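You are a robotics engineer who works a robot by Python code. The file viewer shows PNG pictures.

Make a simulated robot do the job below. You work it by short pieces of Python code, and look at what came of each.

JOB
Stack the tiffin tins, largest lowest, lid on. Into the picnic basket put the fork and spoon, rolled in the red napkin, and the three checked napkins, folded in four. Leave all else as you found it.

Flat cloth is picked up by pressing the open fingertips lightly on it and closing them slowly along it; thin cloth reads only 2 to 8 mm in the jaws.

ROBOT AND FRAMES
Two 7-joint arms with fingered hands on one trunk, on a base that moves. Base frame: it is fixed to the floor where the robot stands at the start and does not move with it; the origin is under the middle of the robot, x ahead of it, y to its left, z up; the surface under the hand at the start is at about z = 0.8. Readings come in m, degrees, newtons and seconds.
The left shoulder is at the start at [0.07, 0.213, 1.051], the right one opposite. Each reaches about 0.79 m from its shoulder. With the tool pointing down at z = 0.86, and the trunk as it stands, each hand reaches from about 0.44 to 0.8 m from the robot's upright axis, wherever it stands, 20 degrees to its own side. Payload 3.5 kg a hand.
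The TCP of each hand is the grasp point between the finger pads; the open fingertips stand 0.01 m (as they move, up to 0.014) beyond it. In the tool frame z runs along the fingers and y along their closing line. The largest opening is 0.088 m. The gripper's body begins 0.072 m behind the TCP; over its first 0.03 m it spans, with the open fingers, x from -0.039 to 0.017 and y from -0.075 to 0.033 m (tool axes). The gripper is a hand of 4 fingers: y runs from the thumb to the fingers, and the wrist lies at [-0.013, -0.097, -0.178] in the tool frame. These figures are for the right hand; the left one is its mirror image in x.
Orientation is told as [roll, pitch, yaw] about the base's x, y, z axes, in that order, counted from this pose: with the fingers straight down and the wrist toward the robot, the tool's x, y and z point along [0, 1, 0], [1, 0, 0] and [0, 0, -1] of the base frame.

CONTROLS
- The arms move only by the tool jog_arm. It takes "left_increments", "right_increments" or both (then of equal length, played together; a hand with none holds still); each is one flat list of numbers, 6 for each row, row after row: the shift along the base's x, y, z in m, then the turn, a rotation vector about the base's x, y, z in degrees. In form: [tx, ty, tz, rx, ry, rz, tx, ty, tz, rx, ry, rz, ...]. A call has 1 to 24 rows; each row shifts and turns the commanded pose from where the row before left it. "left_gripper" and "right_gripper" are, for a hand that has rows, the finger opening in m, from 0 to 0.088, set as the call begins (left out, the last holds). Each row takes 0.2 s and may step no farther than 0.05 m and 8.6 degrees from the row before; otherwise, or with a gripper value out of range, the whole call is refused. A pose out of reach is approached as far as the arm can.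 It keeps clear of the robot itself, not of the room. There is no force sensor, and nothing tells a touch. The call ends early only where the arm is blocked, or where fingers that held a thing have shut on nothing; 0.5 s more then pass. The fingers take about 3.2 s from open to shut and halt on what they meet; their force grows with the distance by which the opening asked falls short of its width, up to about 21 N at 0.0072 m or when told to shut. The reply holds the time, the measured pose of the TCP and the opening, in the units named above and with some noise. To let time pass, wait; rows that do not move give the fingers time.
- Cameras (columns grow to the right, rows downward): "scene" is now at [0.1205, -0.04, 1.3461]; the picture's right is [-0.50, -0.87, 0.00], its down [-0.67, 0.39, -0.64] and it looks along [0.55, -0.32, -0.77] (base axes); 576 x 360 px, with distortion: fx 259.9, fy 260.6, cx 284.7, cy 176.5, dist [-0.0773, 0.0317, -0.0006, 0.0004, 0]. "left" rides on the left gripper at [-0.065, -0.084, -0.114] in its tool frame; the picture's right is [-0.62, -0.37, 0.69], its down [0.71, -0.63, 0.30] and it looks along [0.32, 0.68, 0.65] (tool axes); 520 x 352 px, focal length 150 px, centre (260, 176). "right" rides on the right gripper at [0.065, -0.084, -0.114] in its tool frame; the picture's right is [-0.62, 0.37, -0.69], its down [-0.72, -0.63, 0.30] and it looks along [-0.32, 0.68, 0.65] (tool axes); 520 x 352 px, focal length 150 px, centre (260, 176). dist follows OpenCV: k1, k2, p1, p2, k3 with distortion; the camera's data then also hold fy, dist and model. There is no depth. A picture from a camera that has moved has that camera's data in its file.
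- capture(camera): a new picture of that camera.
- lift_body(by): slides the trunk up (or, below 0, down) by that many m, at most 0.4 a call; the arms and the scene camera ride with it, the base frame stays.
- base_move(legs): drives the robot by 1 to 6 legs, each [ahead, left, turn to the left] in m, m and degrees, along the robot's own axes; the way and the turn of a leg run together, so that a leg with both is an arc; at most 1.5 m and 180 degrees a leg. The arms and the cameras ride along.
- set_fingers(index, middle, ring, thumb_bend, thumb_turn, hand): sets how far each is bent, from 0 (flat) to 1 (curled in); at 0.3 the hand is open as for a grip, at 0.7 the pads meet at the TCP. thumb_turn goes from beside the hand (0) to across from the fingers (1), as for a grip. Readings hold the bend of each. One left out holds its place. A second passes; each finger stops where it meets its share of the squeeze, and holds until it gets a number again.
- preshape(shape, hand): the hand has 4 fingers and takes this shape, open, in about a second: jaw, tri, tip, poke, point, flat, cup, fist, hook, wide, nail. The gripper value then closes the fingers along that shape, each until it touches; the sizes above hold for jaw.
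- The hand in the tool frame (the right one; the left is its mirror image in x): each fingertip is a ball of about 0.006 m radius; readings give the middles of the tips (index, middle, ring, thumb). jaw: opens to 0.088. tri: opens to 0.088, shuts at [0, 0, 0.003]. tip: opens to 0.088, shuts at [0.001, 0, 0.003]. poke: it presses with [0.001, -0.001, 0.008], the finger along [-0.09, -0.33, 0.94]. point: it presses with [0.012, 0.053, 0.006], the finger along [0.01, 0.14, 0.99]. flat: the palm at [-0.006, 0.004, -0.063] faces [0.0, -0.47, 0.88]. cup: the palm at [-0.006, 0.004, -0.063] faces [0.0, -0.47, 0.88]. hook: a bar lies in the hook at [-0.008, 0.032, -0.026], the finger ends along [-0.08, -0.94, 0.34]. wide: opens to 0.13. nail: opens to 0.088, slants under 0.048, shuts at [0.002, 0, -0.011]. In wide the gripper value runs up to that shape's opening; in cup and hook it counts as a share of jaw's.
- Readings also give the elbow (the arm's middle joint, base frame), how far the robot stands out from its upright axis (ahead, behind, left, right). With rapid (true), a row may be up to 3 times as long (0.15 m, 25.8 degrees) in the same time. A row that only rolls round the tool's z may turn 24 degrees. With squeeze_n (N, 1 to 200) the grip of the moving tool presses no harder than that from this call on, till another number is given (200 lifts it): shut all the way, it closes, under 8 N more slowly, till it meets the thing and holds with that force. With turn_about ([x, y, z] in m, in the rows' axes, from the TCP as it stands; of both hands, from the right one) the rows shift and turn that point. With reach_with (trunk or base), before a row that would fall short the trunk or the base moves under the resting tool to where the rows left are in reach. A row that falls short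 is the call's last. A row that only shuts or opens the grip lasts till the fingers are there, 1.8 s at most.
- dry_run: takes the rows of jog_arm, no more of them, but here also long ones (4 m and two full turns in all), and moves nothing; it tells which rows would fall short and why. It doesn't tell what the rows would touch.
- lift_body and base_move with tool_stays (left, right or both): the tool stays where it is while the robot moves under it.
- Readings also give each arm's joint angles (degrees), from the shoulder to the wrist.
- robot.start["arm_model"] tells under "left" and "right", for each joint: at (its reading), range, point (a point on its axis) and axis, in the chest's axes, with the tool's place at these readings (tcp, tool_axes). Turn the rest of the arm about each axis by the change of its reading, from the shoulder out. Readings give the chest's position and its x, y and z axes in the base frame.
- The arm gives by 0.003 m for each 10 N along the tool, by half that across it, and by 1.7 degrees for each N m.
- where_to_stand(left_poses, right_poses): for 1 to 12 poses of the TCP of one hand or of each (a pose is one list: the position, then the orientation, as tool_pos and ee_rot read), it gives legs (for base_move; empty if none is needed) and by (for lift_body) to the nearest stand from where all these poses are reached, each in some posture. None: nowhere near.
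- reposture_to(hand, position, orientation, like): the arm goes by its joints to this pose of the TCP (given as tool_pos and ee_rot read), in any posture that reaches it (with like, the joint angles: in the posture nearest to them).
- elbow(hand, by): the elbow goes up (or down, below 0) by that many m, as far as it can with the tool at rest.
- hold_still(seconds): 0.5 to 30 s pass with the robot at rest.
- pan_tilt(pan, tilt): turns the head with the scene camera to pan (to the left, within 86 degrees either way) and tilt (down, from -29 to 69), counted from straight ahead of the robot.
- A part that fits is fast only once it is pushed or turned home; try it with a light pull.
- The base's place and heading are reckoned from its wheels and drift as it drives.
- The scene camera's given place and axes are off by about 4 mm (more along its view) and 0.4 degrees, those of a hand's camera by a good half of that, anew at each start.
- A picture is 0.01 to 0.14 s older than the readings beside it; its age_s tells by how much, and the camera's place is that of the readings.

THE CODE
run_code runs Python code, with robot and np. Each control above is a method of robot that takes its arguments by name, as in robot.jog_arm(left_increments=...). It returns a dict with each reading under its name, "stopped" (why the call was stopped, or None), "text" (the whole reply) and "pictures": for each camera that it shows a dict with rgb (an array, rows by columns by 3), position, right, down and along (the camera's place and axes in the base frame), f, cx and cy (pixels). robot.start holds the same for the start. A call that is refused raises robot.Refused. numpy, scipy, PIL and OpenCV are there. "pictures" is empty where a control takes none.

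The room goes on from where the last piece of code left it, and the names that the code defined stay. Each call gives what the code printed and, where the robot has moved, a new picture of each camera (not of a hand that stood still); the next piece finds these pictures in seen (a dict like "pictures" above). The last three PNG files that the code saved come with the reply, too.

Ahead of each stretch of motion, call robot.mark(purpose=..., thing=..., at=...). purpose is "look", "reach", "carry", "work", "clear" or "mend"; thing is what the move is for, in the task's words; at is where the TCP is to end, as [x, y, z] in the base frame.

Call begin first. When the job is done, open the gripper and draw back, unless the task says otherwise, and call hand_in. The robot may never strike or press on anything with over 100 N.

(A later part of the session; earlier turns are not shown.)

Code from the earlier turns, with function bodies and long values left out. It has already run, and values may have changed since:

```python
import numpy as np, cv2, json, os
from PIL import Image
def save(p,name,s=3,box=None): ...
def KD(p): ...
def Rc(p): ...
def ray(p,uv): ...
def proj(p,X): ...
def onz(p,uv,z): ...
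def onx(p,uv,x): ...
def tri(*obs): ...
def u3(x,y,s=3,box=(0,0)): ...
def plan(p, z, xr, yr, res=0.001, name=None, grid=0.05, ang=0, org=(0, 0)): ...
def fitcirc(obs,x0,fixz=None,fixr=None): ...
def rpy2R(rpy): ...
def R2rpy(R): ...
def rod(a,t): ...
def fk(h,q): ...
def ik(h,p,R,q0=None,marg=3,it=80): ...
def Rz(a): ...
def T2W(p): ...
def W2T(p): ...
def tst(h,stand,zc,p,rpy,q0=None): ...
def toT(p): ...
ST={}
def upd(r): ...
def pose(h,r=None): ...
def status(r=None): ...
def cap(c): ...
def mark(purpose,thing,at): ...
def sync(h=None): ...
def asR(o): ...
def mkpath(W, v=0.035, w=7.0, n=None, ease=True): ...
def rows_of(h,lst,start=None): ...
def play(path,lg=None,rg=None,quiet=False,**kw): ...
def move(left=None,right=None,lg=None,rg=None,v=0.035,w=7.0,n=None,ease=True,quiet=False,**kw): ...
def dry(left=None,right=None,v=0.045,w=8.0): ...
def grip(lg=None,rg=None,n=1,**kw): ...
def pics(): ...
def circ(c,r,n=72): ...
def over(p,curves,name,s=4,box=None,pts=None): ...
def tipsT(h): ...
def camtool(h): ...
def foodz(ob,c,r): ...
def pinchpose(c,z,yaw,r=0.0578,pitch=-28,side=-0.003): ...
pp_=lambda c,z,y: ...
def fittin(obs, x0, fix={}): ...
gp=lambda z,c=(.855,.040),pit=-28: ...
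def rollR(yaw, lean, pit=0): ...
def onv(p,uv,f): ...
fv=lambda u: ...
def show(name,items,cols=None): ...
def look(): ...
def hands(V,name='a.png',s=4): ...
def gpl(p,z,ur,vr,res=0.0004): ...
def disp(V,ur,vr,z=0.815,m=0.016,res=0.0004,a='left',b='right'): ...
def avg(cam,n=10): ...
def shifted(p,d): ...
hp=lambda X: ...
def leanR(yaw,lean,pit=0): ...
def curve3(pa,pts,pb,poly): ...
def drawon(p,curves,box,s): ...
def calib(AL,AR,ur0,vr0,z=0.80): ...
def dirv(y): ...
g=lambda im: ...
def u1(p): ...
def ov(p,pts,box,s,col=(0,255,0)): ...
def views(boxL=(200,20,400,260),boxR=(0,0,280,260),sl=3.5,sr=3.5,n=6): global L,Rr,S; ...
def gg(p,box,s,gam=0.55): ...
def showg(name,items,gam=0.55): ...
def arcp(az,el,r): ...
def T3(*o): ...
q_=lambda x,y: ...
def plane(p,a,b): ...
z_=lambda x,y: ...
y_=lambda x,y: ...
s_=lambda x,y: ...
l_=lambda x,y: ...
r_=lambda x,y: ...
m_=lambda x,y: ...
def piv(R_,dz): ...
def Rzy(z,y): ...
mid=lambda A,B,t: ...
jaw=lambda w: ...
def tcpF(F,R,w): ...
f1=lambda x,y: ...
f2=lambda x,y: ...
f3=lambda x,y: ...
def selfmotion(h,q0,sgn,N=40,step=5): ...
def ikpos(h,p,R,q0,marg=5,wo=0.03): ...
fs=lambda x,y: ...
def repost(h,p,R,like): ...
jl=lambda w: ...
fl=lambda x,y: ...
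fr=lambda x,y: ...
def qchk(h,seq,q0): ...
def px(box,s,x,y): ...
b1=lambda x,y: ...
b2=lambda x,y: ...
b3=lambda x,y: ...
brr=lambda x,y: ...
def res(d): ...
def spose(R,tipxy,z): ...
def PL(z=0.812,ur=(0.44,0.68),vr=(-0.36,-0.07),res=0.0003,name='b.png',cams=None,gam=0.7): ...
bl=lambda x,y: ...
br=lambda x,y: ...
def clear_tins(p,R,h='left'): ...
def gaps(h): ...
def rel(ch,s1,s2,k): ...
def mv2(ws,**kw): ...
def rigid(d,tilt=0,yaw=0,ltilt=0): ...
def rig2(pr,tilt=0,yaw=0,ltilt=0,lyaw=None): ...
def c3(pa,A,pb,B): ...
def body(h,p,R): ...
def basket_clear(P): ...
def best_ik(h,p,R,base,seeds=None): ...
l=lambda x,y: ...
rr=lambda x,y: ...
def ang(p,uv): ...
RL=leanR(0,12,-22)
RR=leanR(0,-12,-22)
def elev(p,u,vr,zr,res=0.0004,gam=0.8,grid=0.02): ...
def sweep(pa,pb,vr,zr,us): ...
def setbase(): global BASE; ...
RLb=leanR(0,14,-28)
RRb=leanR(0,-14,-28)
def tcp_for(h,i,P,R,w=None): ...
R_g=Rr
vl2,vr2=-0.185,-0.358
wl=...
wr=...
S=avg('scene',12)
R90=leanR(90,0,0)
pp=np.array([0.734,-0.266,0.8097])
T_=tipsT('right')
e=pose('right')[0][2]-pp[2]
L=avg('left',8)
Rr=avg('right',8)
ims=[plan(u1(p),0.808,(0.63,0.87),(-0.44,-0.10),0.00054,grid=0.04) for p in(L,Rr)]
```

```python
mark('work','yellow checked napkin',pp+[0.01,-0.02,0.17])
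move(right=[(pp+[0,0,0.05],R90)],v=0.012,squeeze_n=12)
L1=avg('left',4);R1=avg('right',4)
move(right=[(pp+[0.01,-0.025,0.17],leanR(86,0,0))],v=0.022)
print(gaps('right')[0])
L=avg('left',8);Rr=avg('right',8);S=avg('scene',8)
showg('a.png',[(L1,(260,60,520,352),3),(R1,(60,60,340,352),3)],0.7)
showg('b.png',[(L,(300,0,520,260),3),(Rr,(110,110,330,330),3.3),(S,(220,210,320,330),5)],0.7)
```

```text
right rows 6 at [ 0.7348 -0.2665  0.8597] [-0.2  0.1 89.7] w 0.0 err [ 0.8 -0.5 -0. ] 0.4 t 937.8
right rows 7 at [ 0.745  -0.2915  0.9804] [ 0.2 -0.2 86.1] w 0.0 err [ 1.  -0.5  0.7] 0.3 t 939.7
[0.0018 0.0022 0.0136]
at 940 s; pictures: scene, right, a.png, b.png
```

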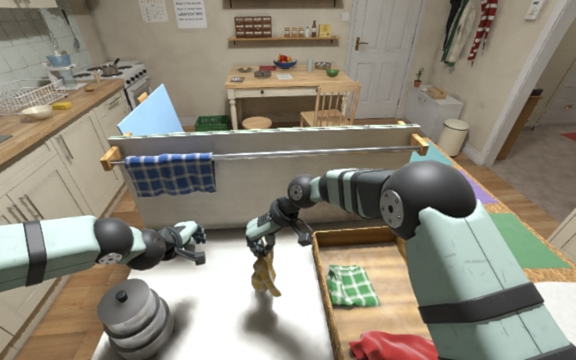

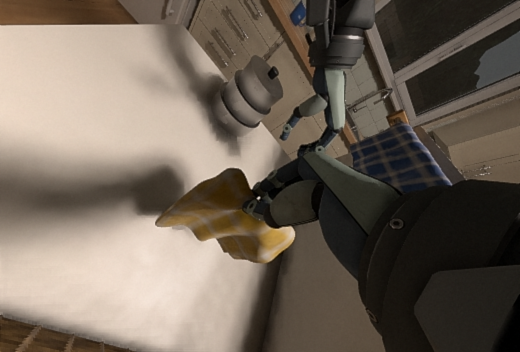

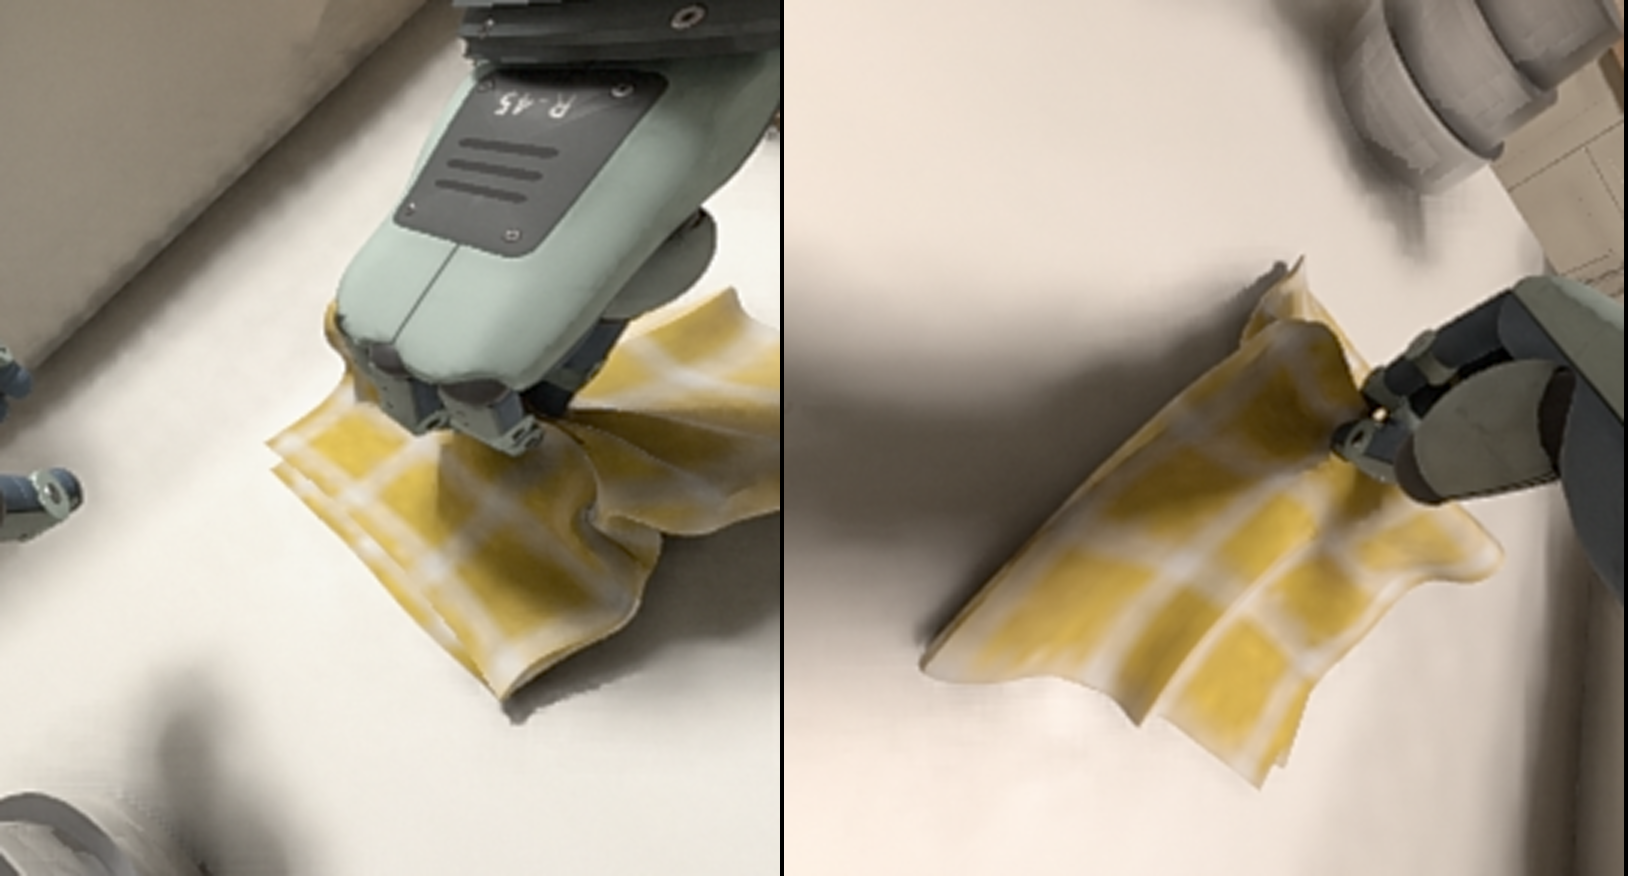

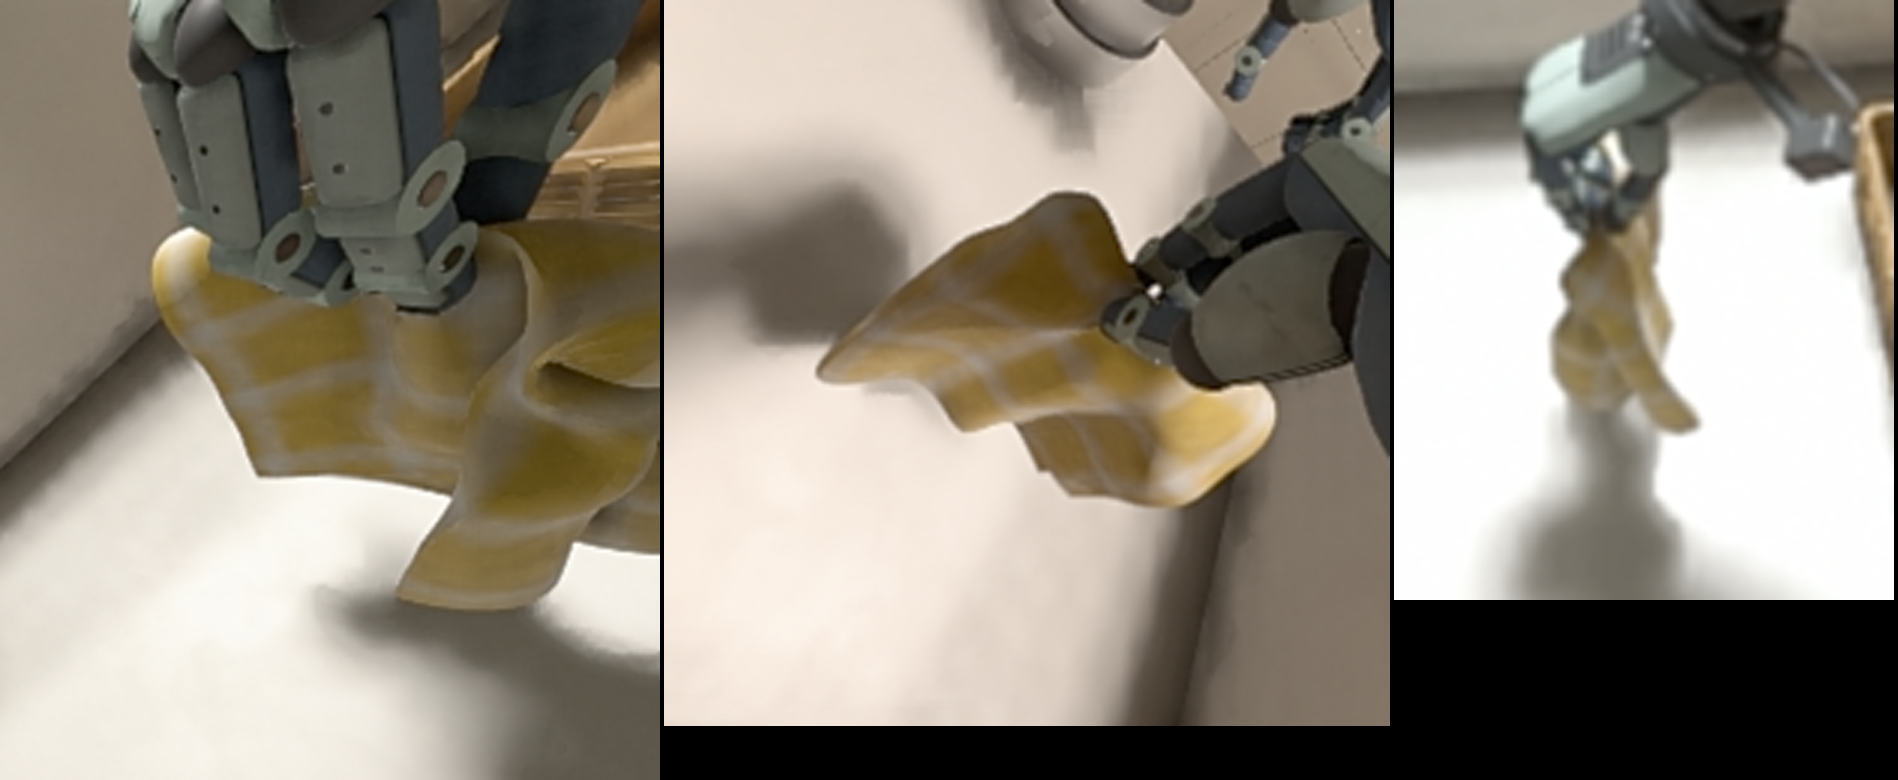

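```python
vt=-0.655
wr=[([0.775,-0.39,1.03],leanR(58,0,-4)),([0.82,-0.58,1.02],leanR(12,0,-14)),([0.835,vt,0.957],leanR(0,0,-22))]
w2=[([0.828,vt,0.935],leanR(0,0,-26)),([0.79,vt,0.921],leanR(0,0,-28)),([0.745,vt,0.897],leanR(0,0,-26)),([0.70,vt,0.872],leanR(0,0,-20)),([0.668,vt,0.848],leanR(0,0,-14)),([0.654,vt,0.83],leanR(0,0,-10))]
qchk('right',wr+w2,ST['right_joint angles']);d=dry(right=wr+w2)
for p,R in w2[2:]: print(basket_clear(body('right',np.array(p),R)),body('right',np.array(p),R)[[0,2]].round(3).tolist())
if 'every row' in d['text']:
    mark('carry','yellow checked napkin',w2[-1][0])
    move(right=wr,v=0.03,w=7)
    Rr=avg('right',8);S=avg('scene',8)
    showg('b.png',[(Rr,(90,120,330,330),4),(S,(320,200,440,320),7)],0.7)
```

```text
[135.   3.   1.  85. -35. -23. -38.] 0.0 [ 0.49 -0.53  1.36]
[138.  15. -10.  95. -19.   4. -24.] 0.0 [ 0.47 -0.59  1.36]
[127.  22. -11.  91. -19.  21. -24.] 0.0 [ 0.5  -0.63  1.31]
[123.  24. -11.  93. -24.  30. -28.] 0.0001 [ 0.5  -0.64  1.29]
[123.  26. -14. 101. -33.  38. -37.] 0.0002 [ 0.5  -0.65  1.29]
[122.  28. -18. 108. -41.  41. -45.] 0.0002 [ 0.49 -0.66  1.28]
[122.  29. -21. 114. -43.  41. -49.] 0.0 [ 0.49 -0.67  1.28]
[121.  29. -22. 117. -41.  39. -48.] 0.0 [ 0.49 -0.67  1.28]
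[119.  28. -22. 116. -38.  38. -45.] 0.0 [ 0.5  -0.66  1.27]
every row is in reach
right fingertips at the last pose, as now bent (base frame): [[0.536, -0.758, 0.827], [0.529, -0.771, 0.828], [0.522, -0.784, 0.83], [0.523, -0.759, 0.827]]
[0.066 0.107 0.067 0.079 0.108 0.09  0.138 0.143] [[0.646, -0.694, 0.929], [0.674, -0.675, 0.912]]
[0.054 0.1   0.059 0.07  0.085 0.068 0.134 0.134] [[0.605, -0.694, 0.914], [0.631, -0.675, 0.895]]
[0.044 0.096 0.055 0.061 0.063 0.051 0.13  0.126] [[0.578, -0.694, 0.9], [0.602, -0.675, 0.878]]
[0.039 0.093 0.055 0.053 0.049 0.044 0.123 0.117] [[0.568, -0.694, 0.888], [0.59, -0.675, 0.864]]
right rows 16 at [ 0.8353 -0.6563  0.9571] [  0.  -22.2   0.1] w 0.0 err [ 0.3 -1.3  0.1] 0.2 t 945.1
at 945 s; pictures: scene, right, b.png
```

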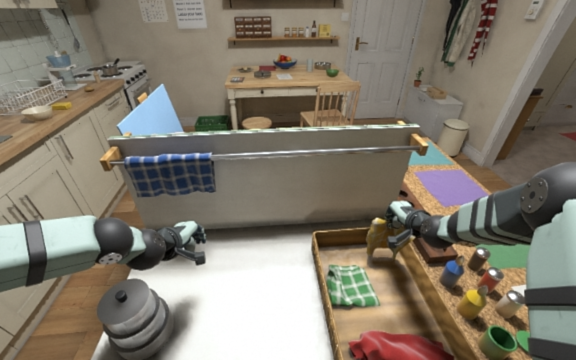

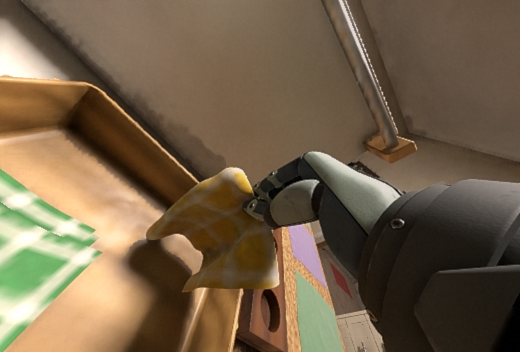

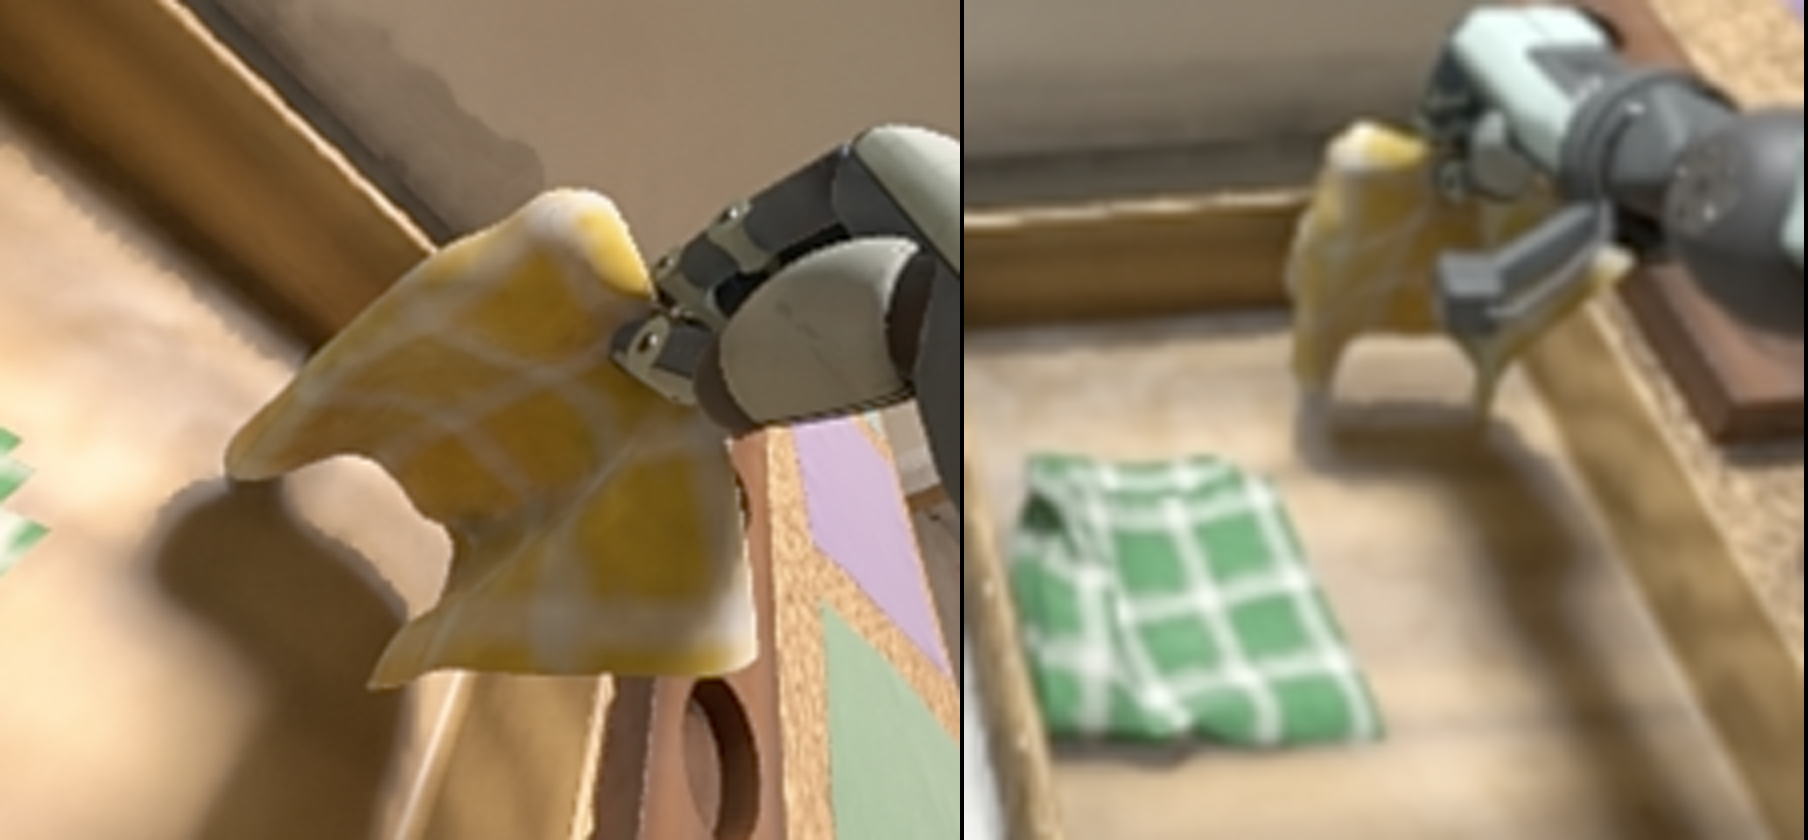

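```python
print(tri((Rr,(148.7,238)),(S,(369.4,255))),tri((Rr,(182.5,291.5)),(S,(394.4,259.3))))
print(tri((Rr,(278,286)),(S,(414.5,237.5))),tri((Rr,(231,168)),(S,(376,218))))
print(tri((Rr,(190,240)),(S,(381,248))))
L=avg('left',10)
showg('a.png',[(L,(380,0,520,120),7)],0.7)
```

```text
(array([ 0.8248, -0.6198,  0.8315]), [0.0, 0.0]) (array([ 0.7937, -0.6844,  0.8417]), [0.0007, 0.0007])
(array([ 0.7822, -0.7086,  0.9509]), [0.002, 0.002]) (array([ 0.8486, -0.6187,  0.9638]), [0.0032, 0.0032])
(array([ 0.848 , -0.6644,  0.8344]), [0.0026, 0.0026])
at 945 s; pictures: a.png
```

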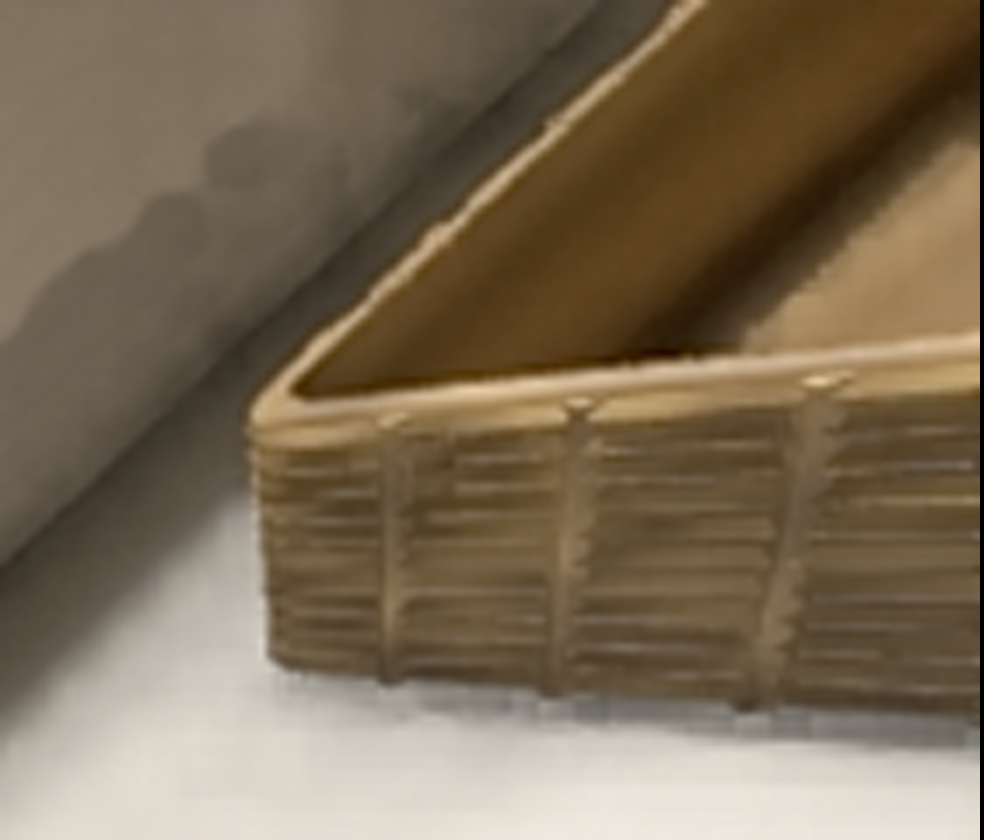

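```python
vt=-0.657
w2=[([0.76,vt,0.962],leanR(4,0,-4)),([0.705,vt,0.955],leanR(8,0,10)),([0.712,vt,0.93],leanR(8,0,14)),([0.745,vt,0.903],leanR(8,0,16)),([0.785,vt,0.865],leanR(6,0,16)),([0.812,vt,0.834],leanR(4,0,14))]
qchk('right',w2,ST['right_joint angles']);d=dry(right=w2)
for p,R in w2[3:]: print(basket_clear(body('right',np.array(p),R)),body('right',np.array(p),R)[[4,5]].round(3).tolist())
```

```text
[137.  19. -18.  99. -18.   2. -25.] 0.0 [ 0.47 -0.62  1.35]
[140.  16. -21. 102. -17. -12. -27.] 0.0001 [ 0.46 -0.61  1.37]
[134.  16. -19.  97. -16. -15. -25.] 0.0 [ 0.48 -0.6   1.35]
[125.  16. -15.  85. -15. -20. -22.] 0.0001 [ 0.51 -0.6   1.31]
[113.  17. -11.  69. -13. -24. -17.] 0.0 [ 0.53 -0.6   1.26]
[105.  17.  -7.  58. -12. -24. -15.] 0.0002 [ 0.54 -0.61  1.21]
every row is in reach
right fingertips at the last pose, as now bent (base frame): [[0.689, -0.787, 0.829], [0.683, -0.801, 0.831], [0.679, -0.814, 0.835], [0.677, -0.789, 0.834]]
[0.122 0.145 0.1   0.157 0.098 0.079 0.242 0.228] [[0.801, -0.688, 0.963], [0.795, -0.681, 0.937]]
[0.086 0.117 0.07  0.12  0.065 0.053 0.206 0.19 ] [[0.84, -0.69, 0.925], [0.834, -0.683, 0.899]]
[0.057 0.099 0.053 0.088 0.032 0.029 0.174 0.157] [[0.864, -0.692, 0.896], [0.859, -0.685, 0.869]]
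at 945 s; pictures: scene
```

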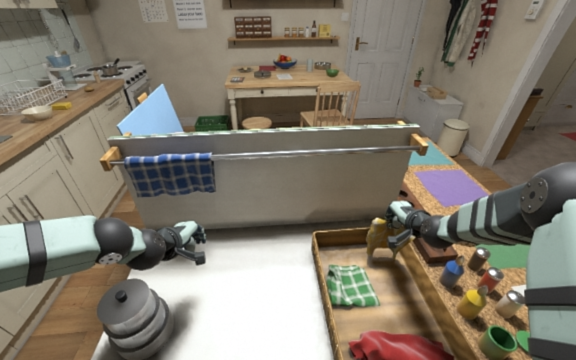

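```python
mark('carry','yellow checked napkin',w2[-1][0])
move(right=w2[:2],v=0.028,w=6)
Rr=avg('right',8);S=avg('scene',8)
showg('b.png',[(Rr,(90,120,330,340),4),(S,(330,220,450,340),7)],0.7)
```

```text
right rows 7 at [ 0.7055 -0.658   0.9554] [ 0.2 10.1  8.2] w 0.0 err [ 0.5 -1.   0.4] 0.3 t 947.0
at 947 s; pictures: scene, right, b.png
```

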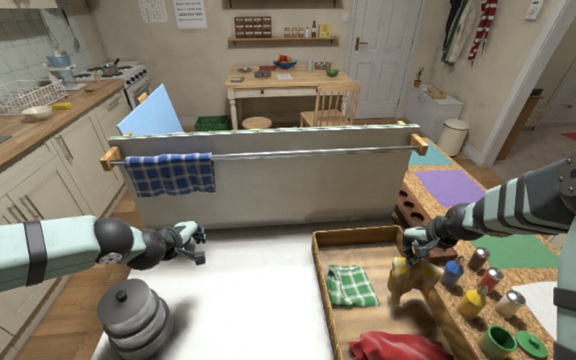

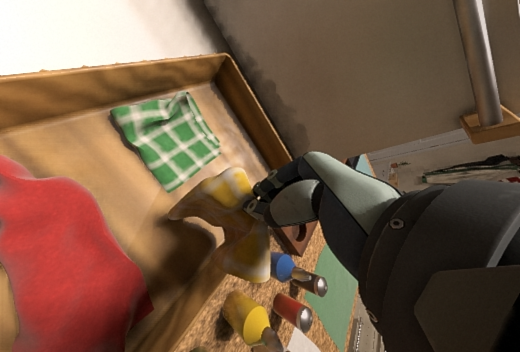

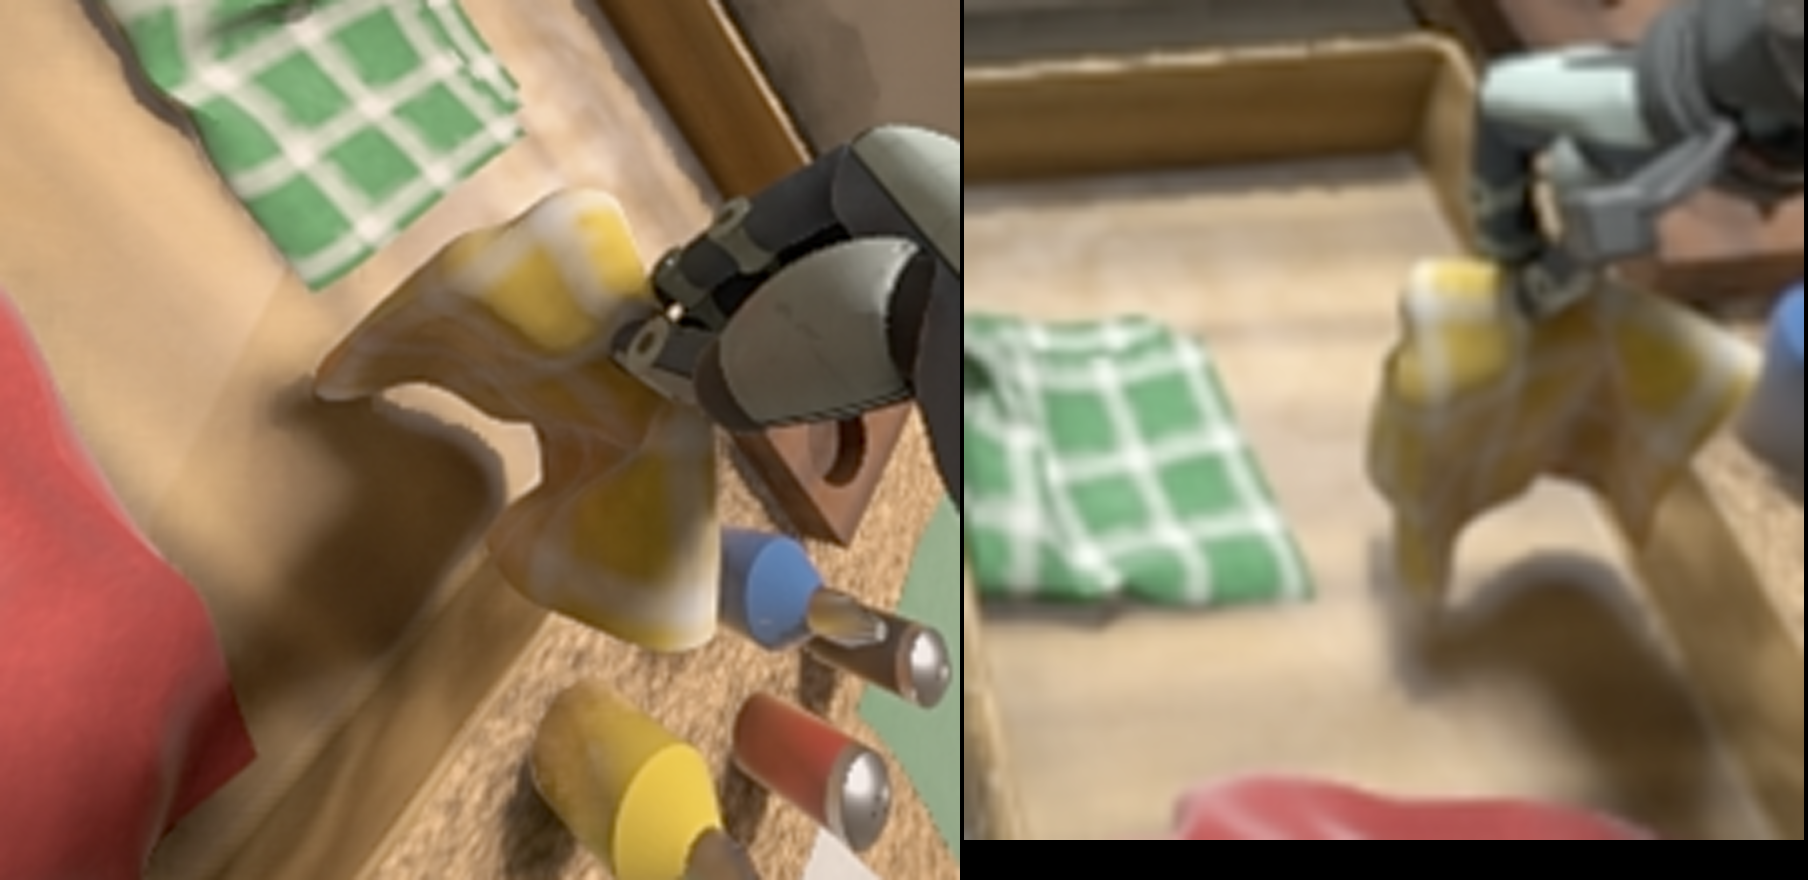

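```python
vt=-0.652
w3=[([0.714,vt,0.93],leanR(6,0,14)),([0.745,vt,0.903],leanR(5,0,16)),([0.785,vt,0.865],leanR(3,0,16))]
move(right=w3,v=0.016)
Rr=avg('right',8);S=avg('scene',8)
showg('b.png',[(Rr,(90,120,330,340),4),(S,(330,220,450,340),7)],0.7)
```

```text
right rows 9 at [ 0.7865 -0.6529  0.8656] [ 0.  15.9  3. ] w 0.0 err [ 1.5 -0.9  0.6] 0.1 t 950.2
at 950 s; pictures: scene, right, b.png
```

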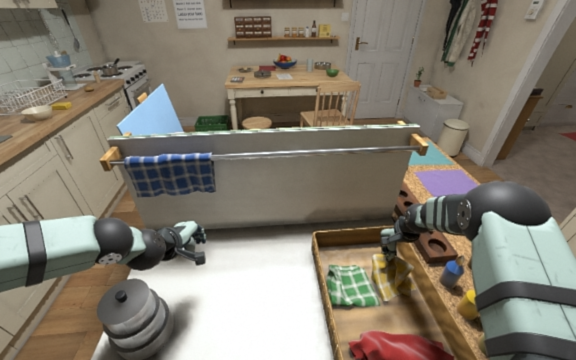

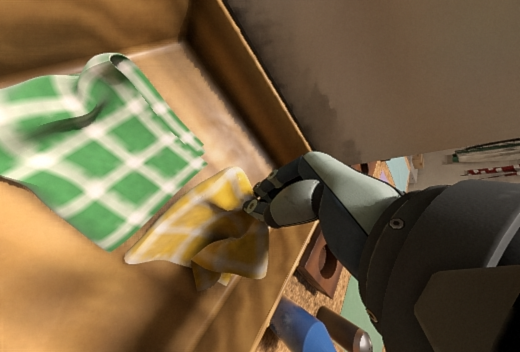

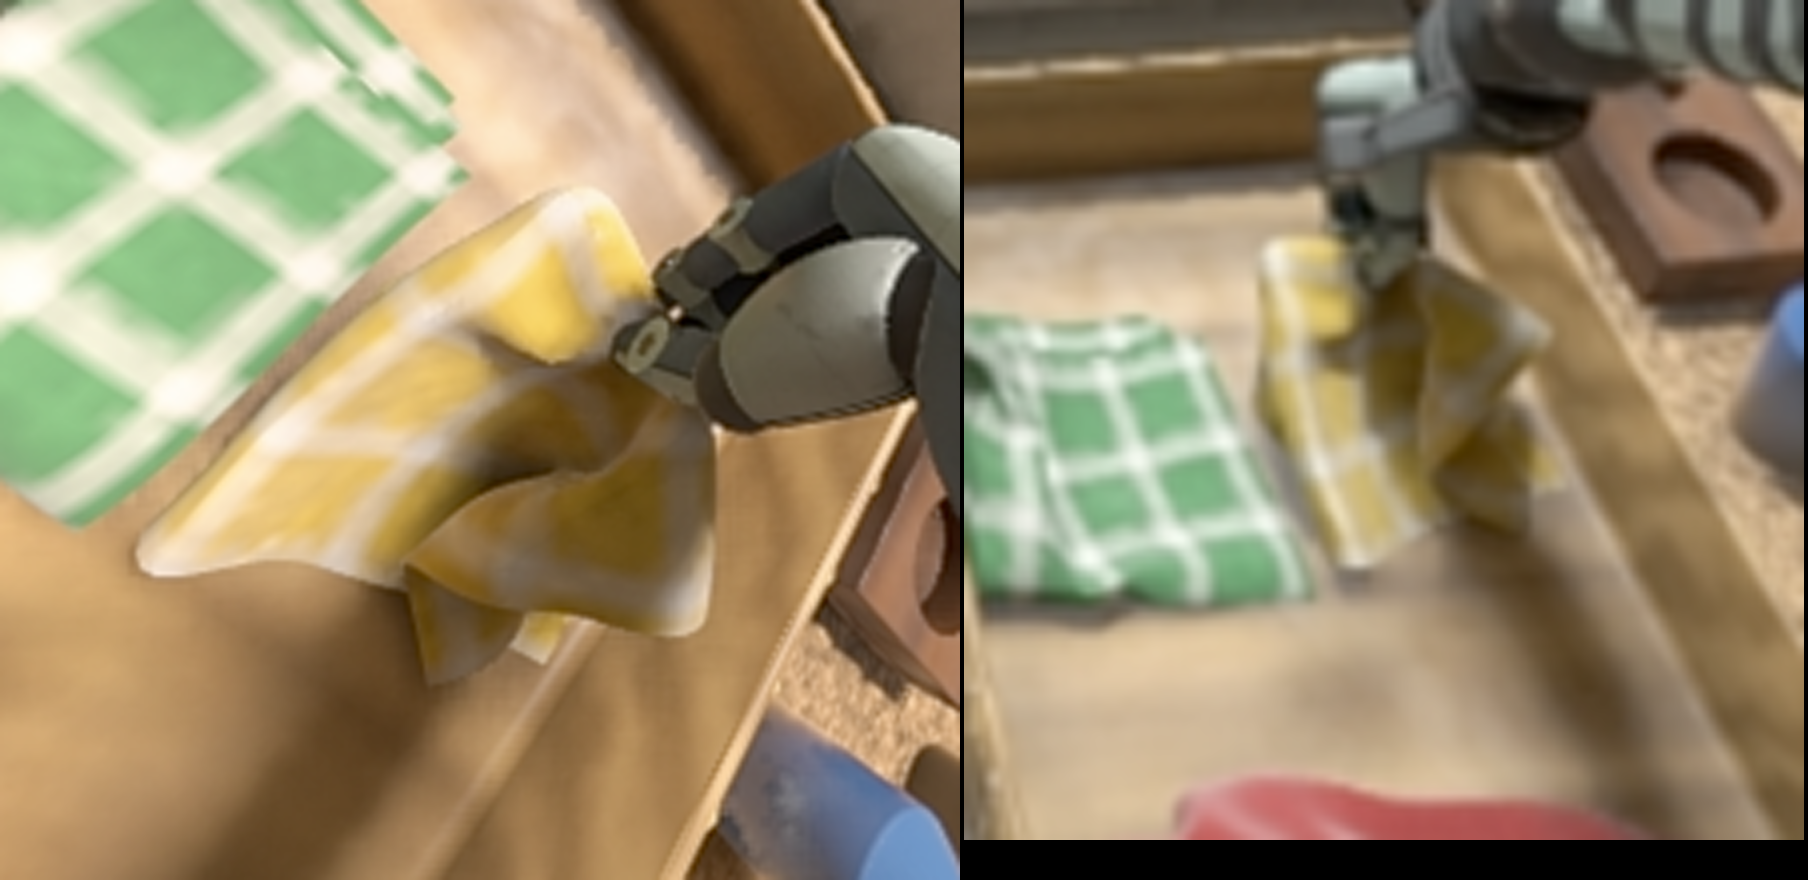

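```python
w4=[([0.803,vt,0.846],leanR(9,0,21)),([0.815,vt,0.832],leanR(14,0,24))]
qchk('right',w4,ST['right_joint angles'])
for p,R in w4: print(basket_clear(body('right',np.array(p),R)),body('right',np.array(p),R)[[4,5]].round(3).tolist())
d=dry(right=w4)
if 'every row' in d['text']:
    move(right=w4,v=0.012,w=4)
    R1=avg('right',6)
    mark('clear','yellow checked napkin',[0.82,vt,0.90])
    move(right=[([0.816,vt,0.835],None)],rg=0.028,n=4,ease=False)
    Rr=avg('right',8);S=avg('scene',8)
    showg('b.png',[(R1,(130,130,330,352),3),(Rr,(130,130,330,352),3),(S,(345,225,435,320),7)],0.7)
```

```text
[104.  16.  -9.  53. -14. -35. -16.] 0.0001 [ 0.54 -0.6   1.21]
[ 94.  16.  -5.  35. -16. -46. -18.] 0.0002 [ 0.55 -0.6   1.16]
[0.074 0.11  0.063 0.108 0.036 0.032 0.195 0.175] [[0.865, -0.682, 0.901], [0.856, -0.675, 0.875]]
[0.062 0.101 0.055 0.096 0.012 0.017 0.183 0.162] [[0.882, -0.675, 0.884], [0.871, -0.67, 0.859]]
every row is in reach
right fingertips at the last pose, as now bent (base frame): [[0.691, -0.783, 0.826], [0.689, -0.797, 0.829], [0.687, -0.811, 0.833], [0.681, -0.787, 0.833]]
right rows 5 at [ 0.8169 -0.6538  0.8317] [ 0.2 23.9 14.1] w 0.0 err [ 1.9 -1.8 -0.3] 0.2 t 952.1
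right rows 4 at [ 0.8168 -0.6539  0.8352] [ 0.2 23.9 14. ] w 0.0266 err [ 0.8 -1.9  0.2] 0.2 t 954.0
at 954 s; pictures: scene, right, b.png
```

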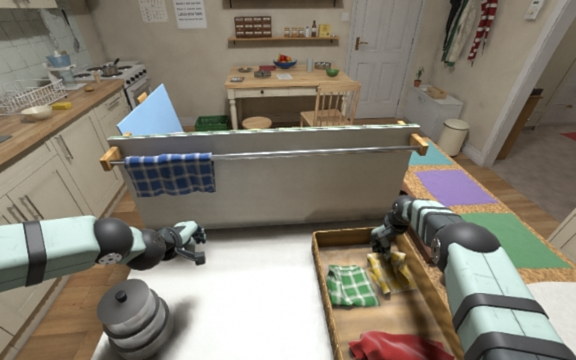

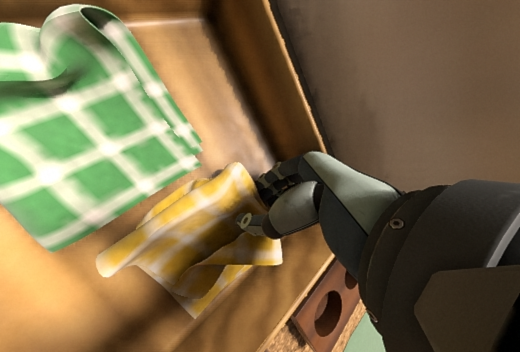

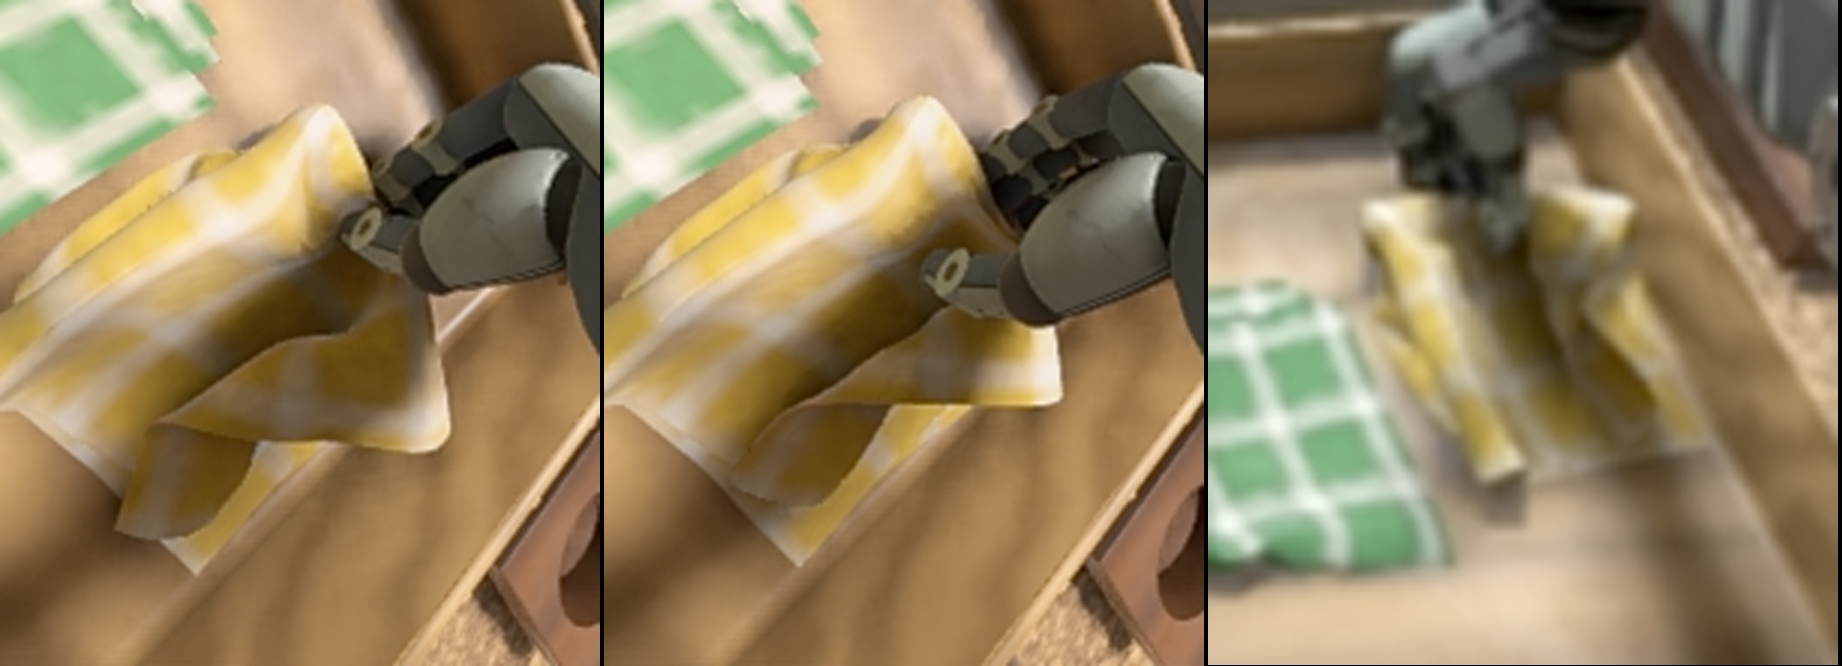

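```python
w5=[([0.828,vt,0.838],leanR(8,0,10)),([0.838,vt,0.846],leanR(4,0,0)),([0.835,vt,0.885],leanR(2,0,-3)),([0.80,vt+0.01,0.945],leanR(0,0,0))]
for p,R in w5: print(basket_clear(body('right',np.array(p),R)),(np.array(p)+np.array(ST['right_fingertips'])@R.T).round(3)[[1,3]].tolist())
move(right=w5,v=0.018,w=6)
Rr=avg('right',10);S=avg('scene',12)
showg('b.png',[(Rr,(100,150,290,352),4.4),(S,(345,235,435,315),11)],0.7)
ims=[plan(u1(p),0.812,(0.64,0.90),(-0.76,-0.52),0.0003,grid=0.04) for p in(S,Rr)]
Image.fromarray(np.hstack(ims)).save('a.png')
```

```text
[0.057 0.099 0.055 0.087 0.031 0.014 0.171 0.157] [[0.848, -0.658, 0.832], [0.806, -0.655, 0.839]]
[0.056 0.1   0.057 0.081 0.046 0.021 0.16  0.152] [[0.858, -0.659, 0.844], [0.816, -0.653, 0.843]]
[0.087 0.121 0.077 0.113 0.088 0.061 0.191 0.185] [[0.855, -0.66, 0.884], [0.813, -0.652, 0.881]]
[0.151 0.177 0.134 0.18  0.151 0.128 0.26  0.252] [[0.82, -0.651, 0.942], [0.778, -0.642, 0.942]]
right rows 12 at [ 0.8011 -0.6435  0.946 ] [ 0.   0.  -0.1] w 0.0266 err [ 1.1 -1.5  1. ] 0.1 t 957.5
at 958 s; pictures: scene, right, b.png, a.png
```

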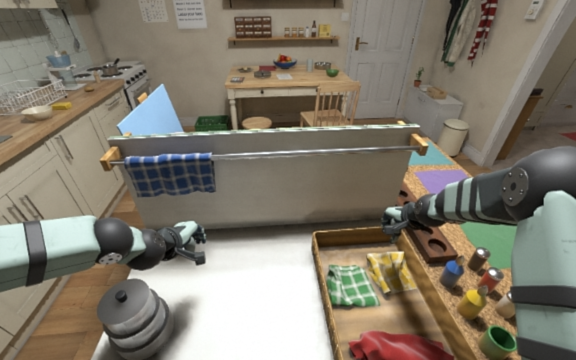

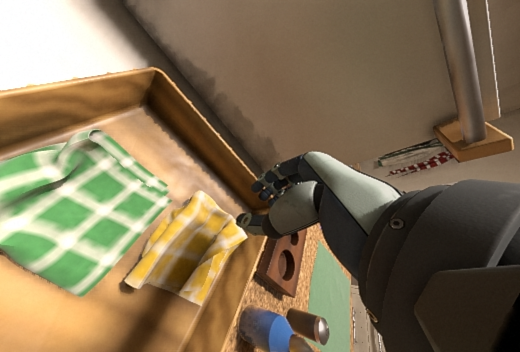

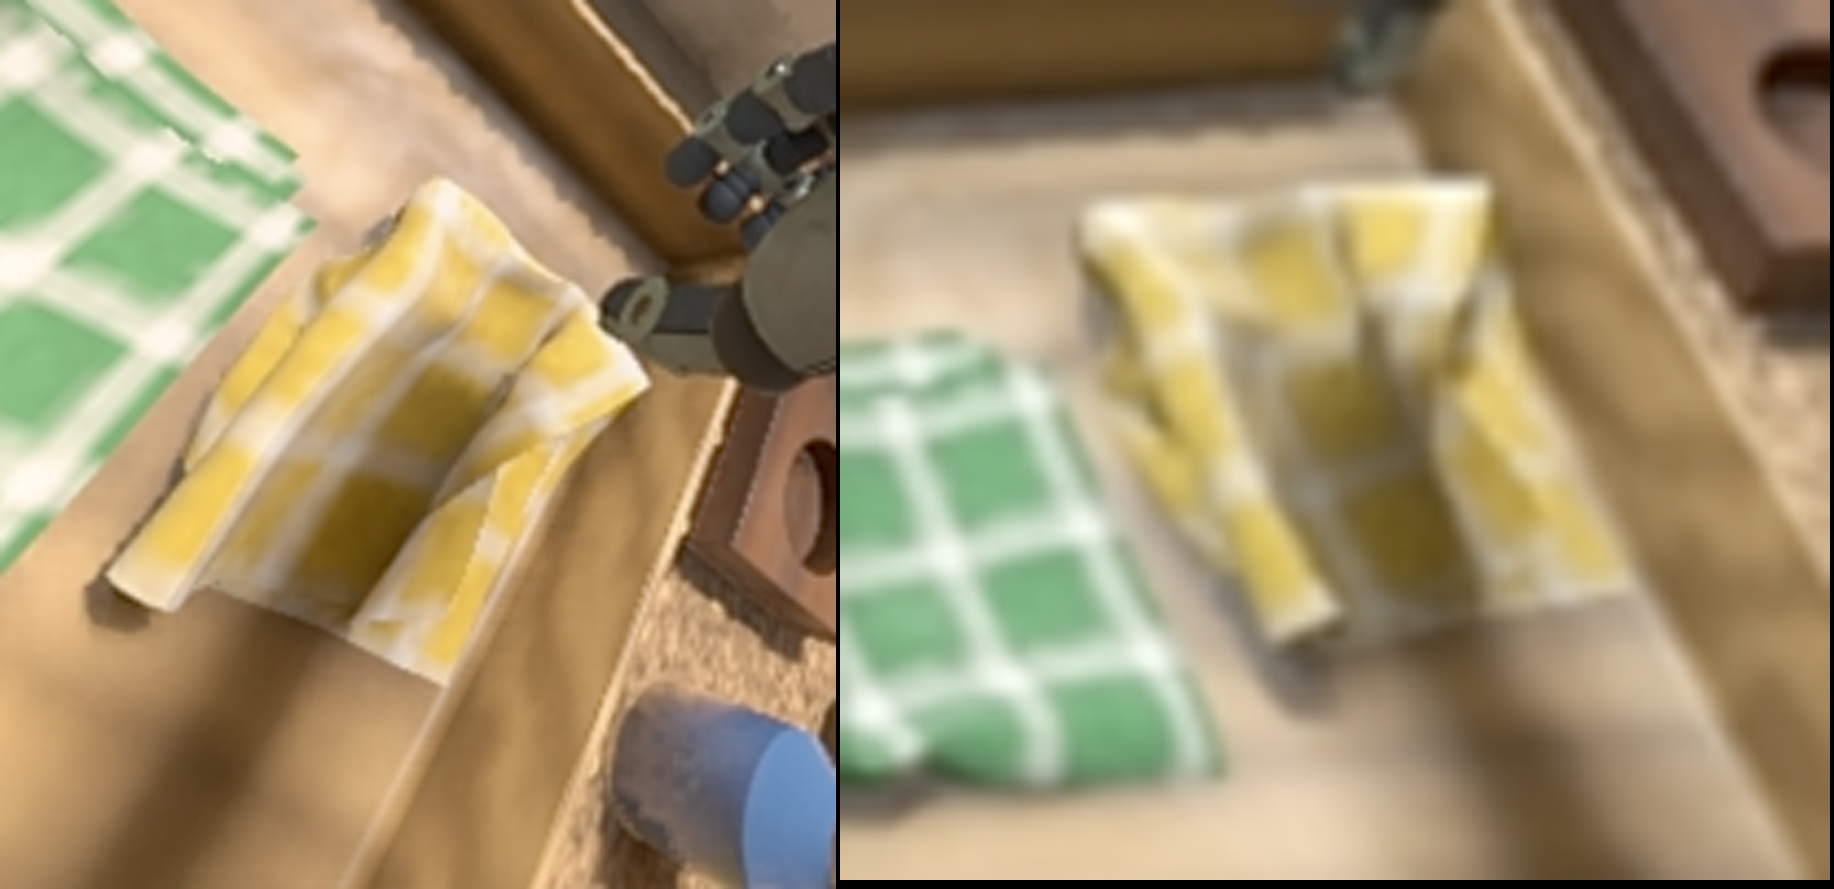

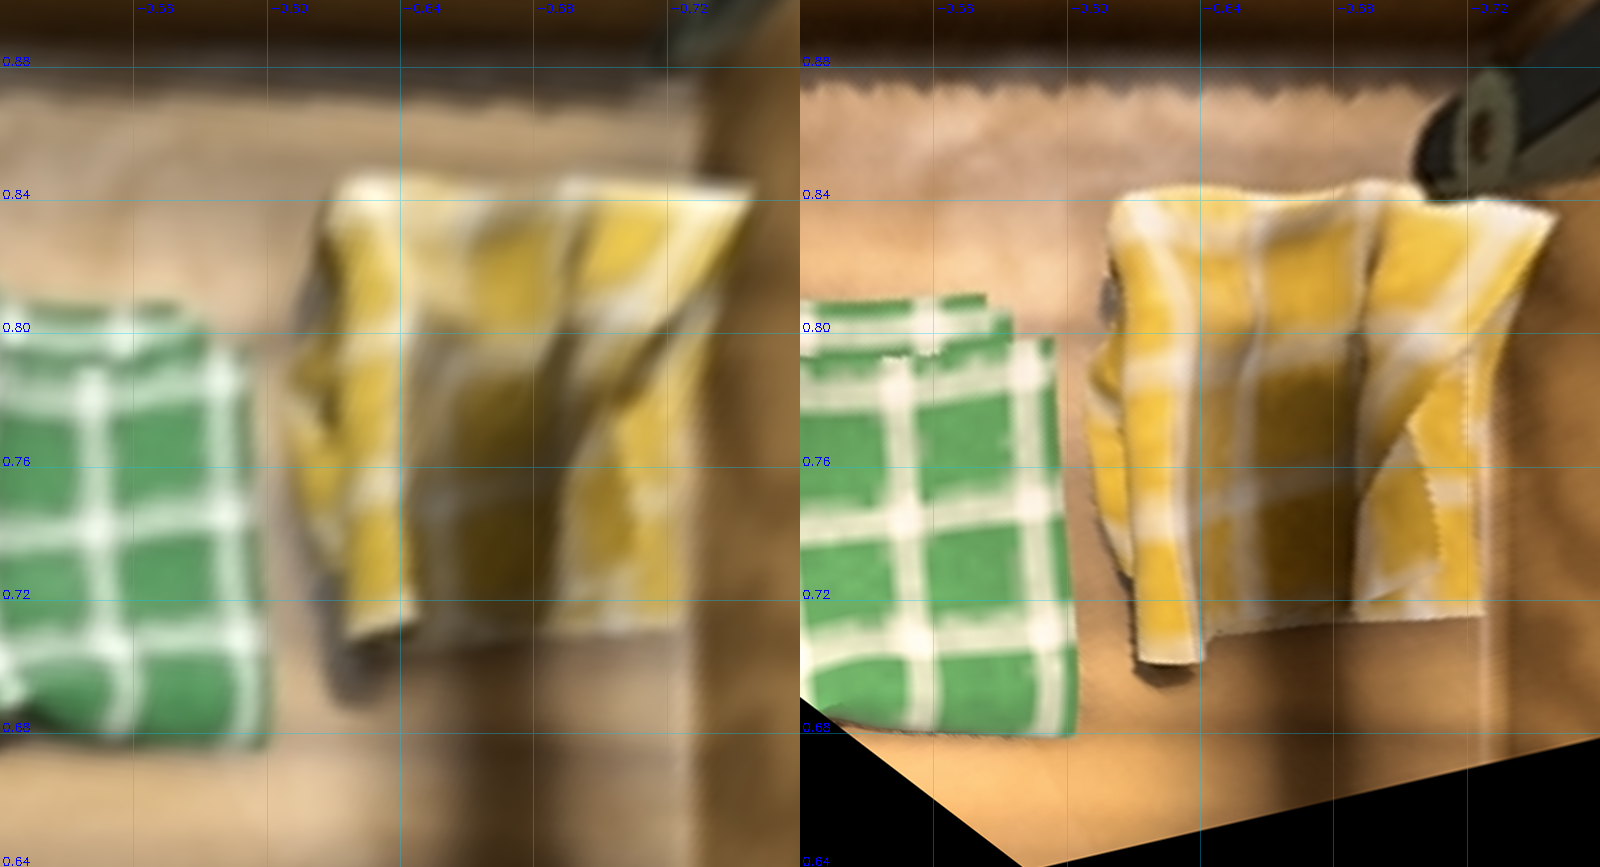

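```python
print('ridgeR',tri((Rr,(247.3,237.5)),(S,(403.6,251.8))))
print('ridgeL',tri((Rr,(199,192)),(S,(369,253.8))))
print('edge near',tri((Rr,(131.8,285.2)),(S,(387.3,291.8))))
print('corner R',tri((Rr,(201,305.5)),(S,(416.5,289))))
showg('b.png',[(Rr,(0,110,260,330),7)],0.8)
print(tri((Rr,(96,130)),(R_g,(214,184))),tri((Rr,(96,130)),(S,(329.5,265.5))))
```

```text
ridgeR (array([ 0.8235, -0.7315,  0.834 ]), [0.0007, 0.0007])
ridgeL (array([ 0.8195, -0.6126,  0.8464]), [0.0012, 0.0012])
edge near (array([ 0.7026, -0.6289,  0.8265]), [0.0003, 0.0003])
corner R (array([ 0.7156, -0.7304,  0.8009]), [0.0011, 0.0011])
(array([ 0.7958, -0.4839,  0.8416]), [0.0002, 0.0002]) (array([ 0.7945, -0.4848,  0.8419]), [0.0015, 0.0015])
at 958 s; pictures: b.png
```

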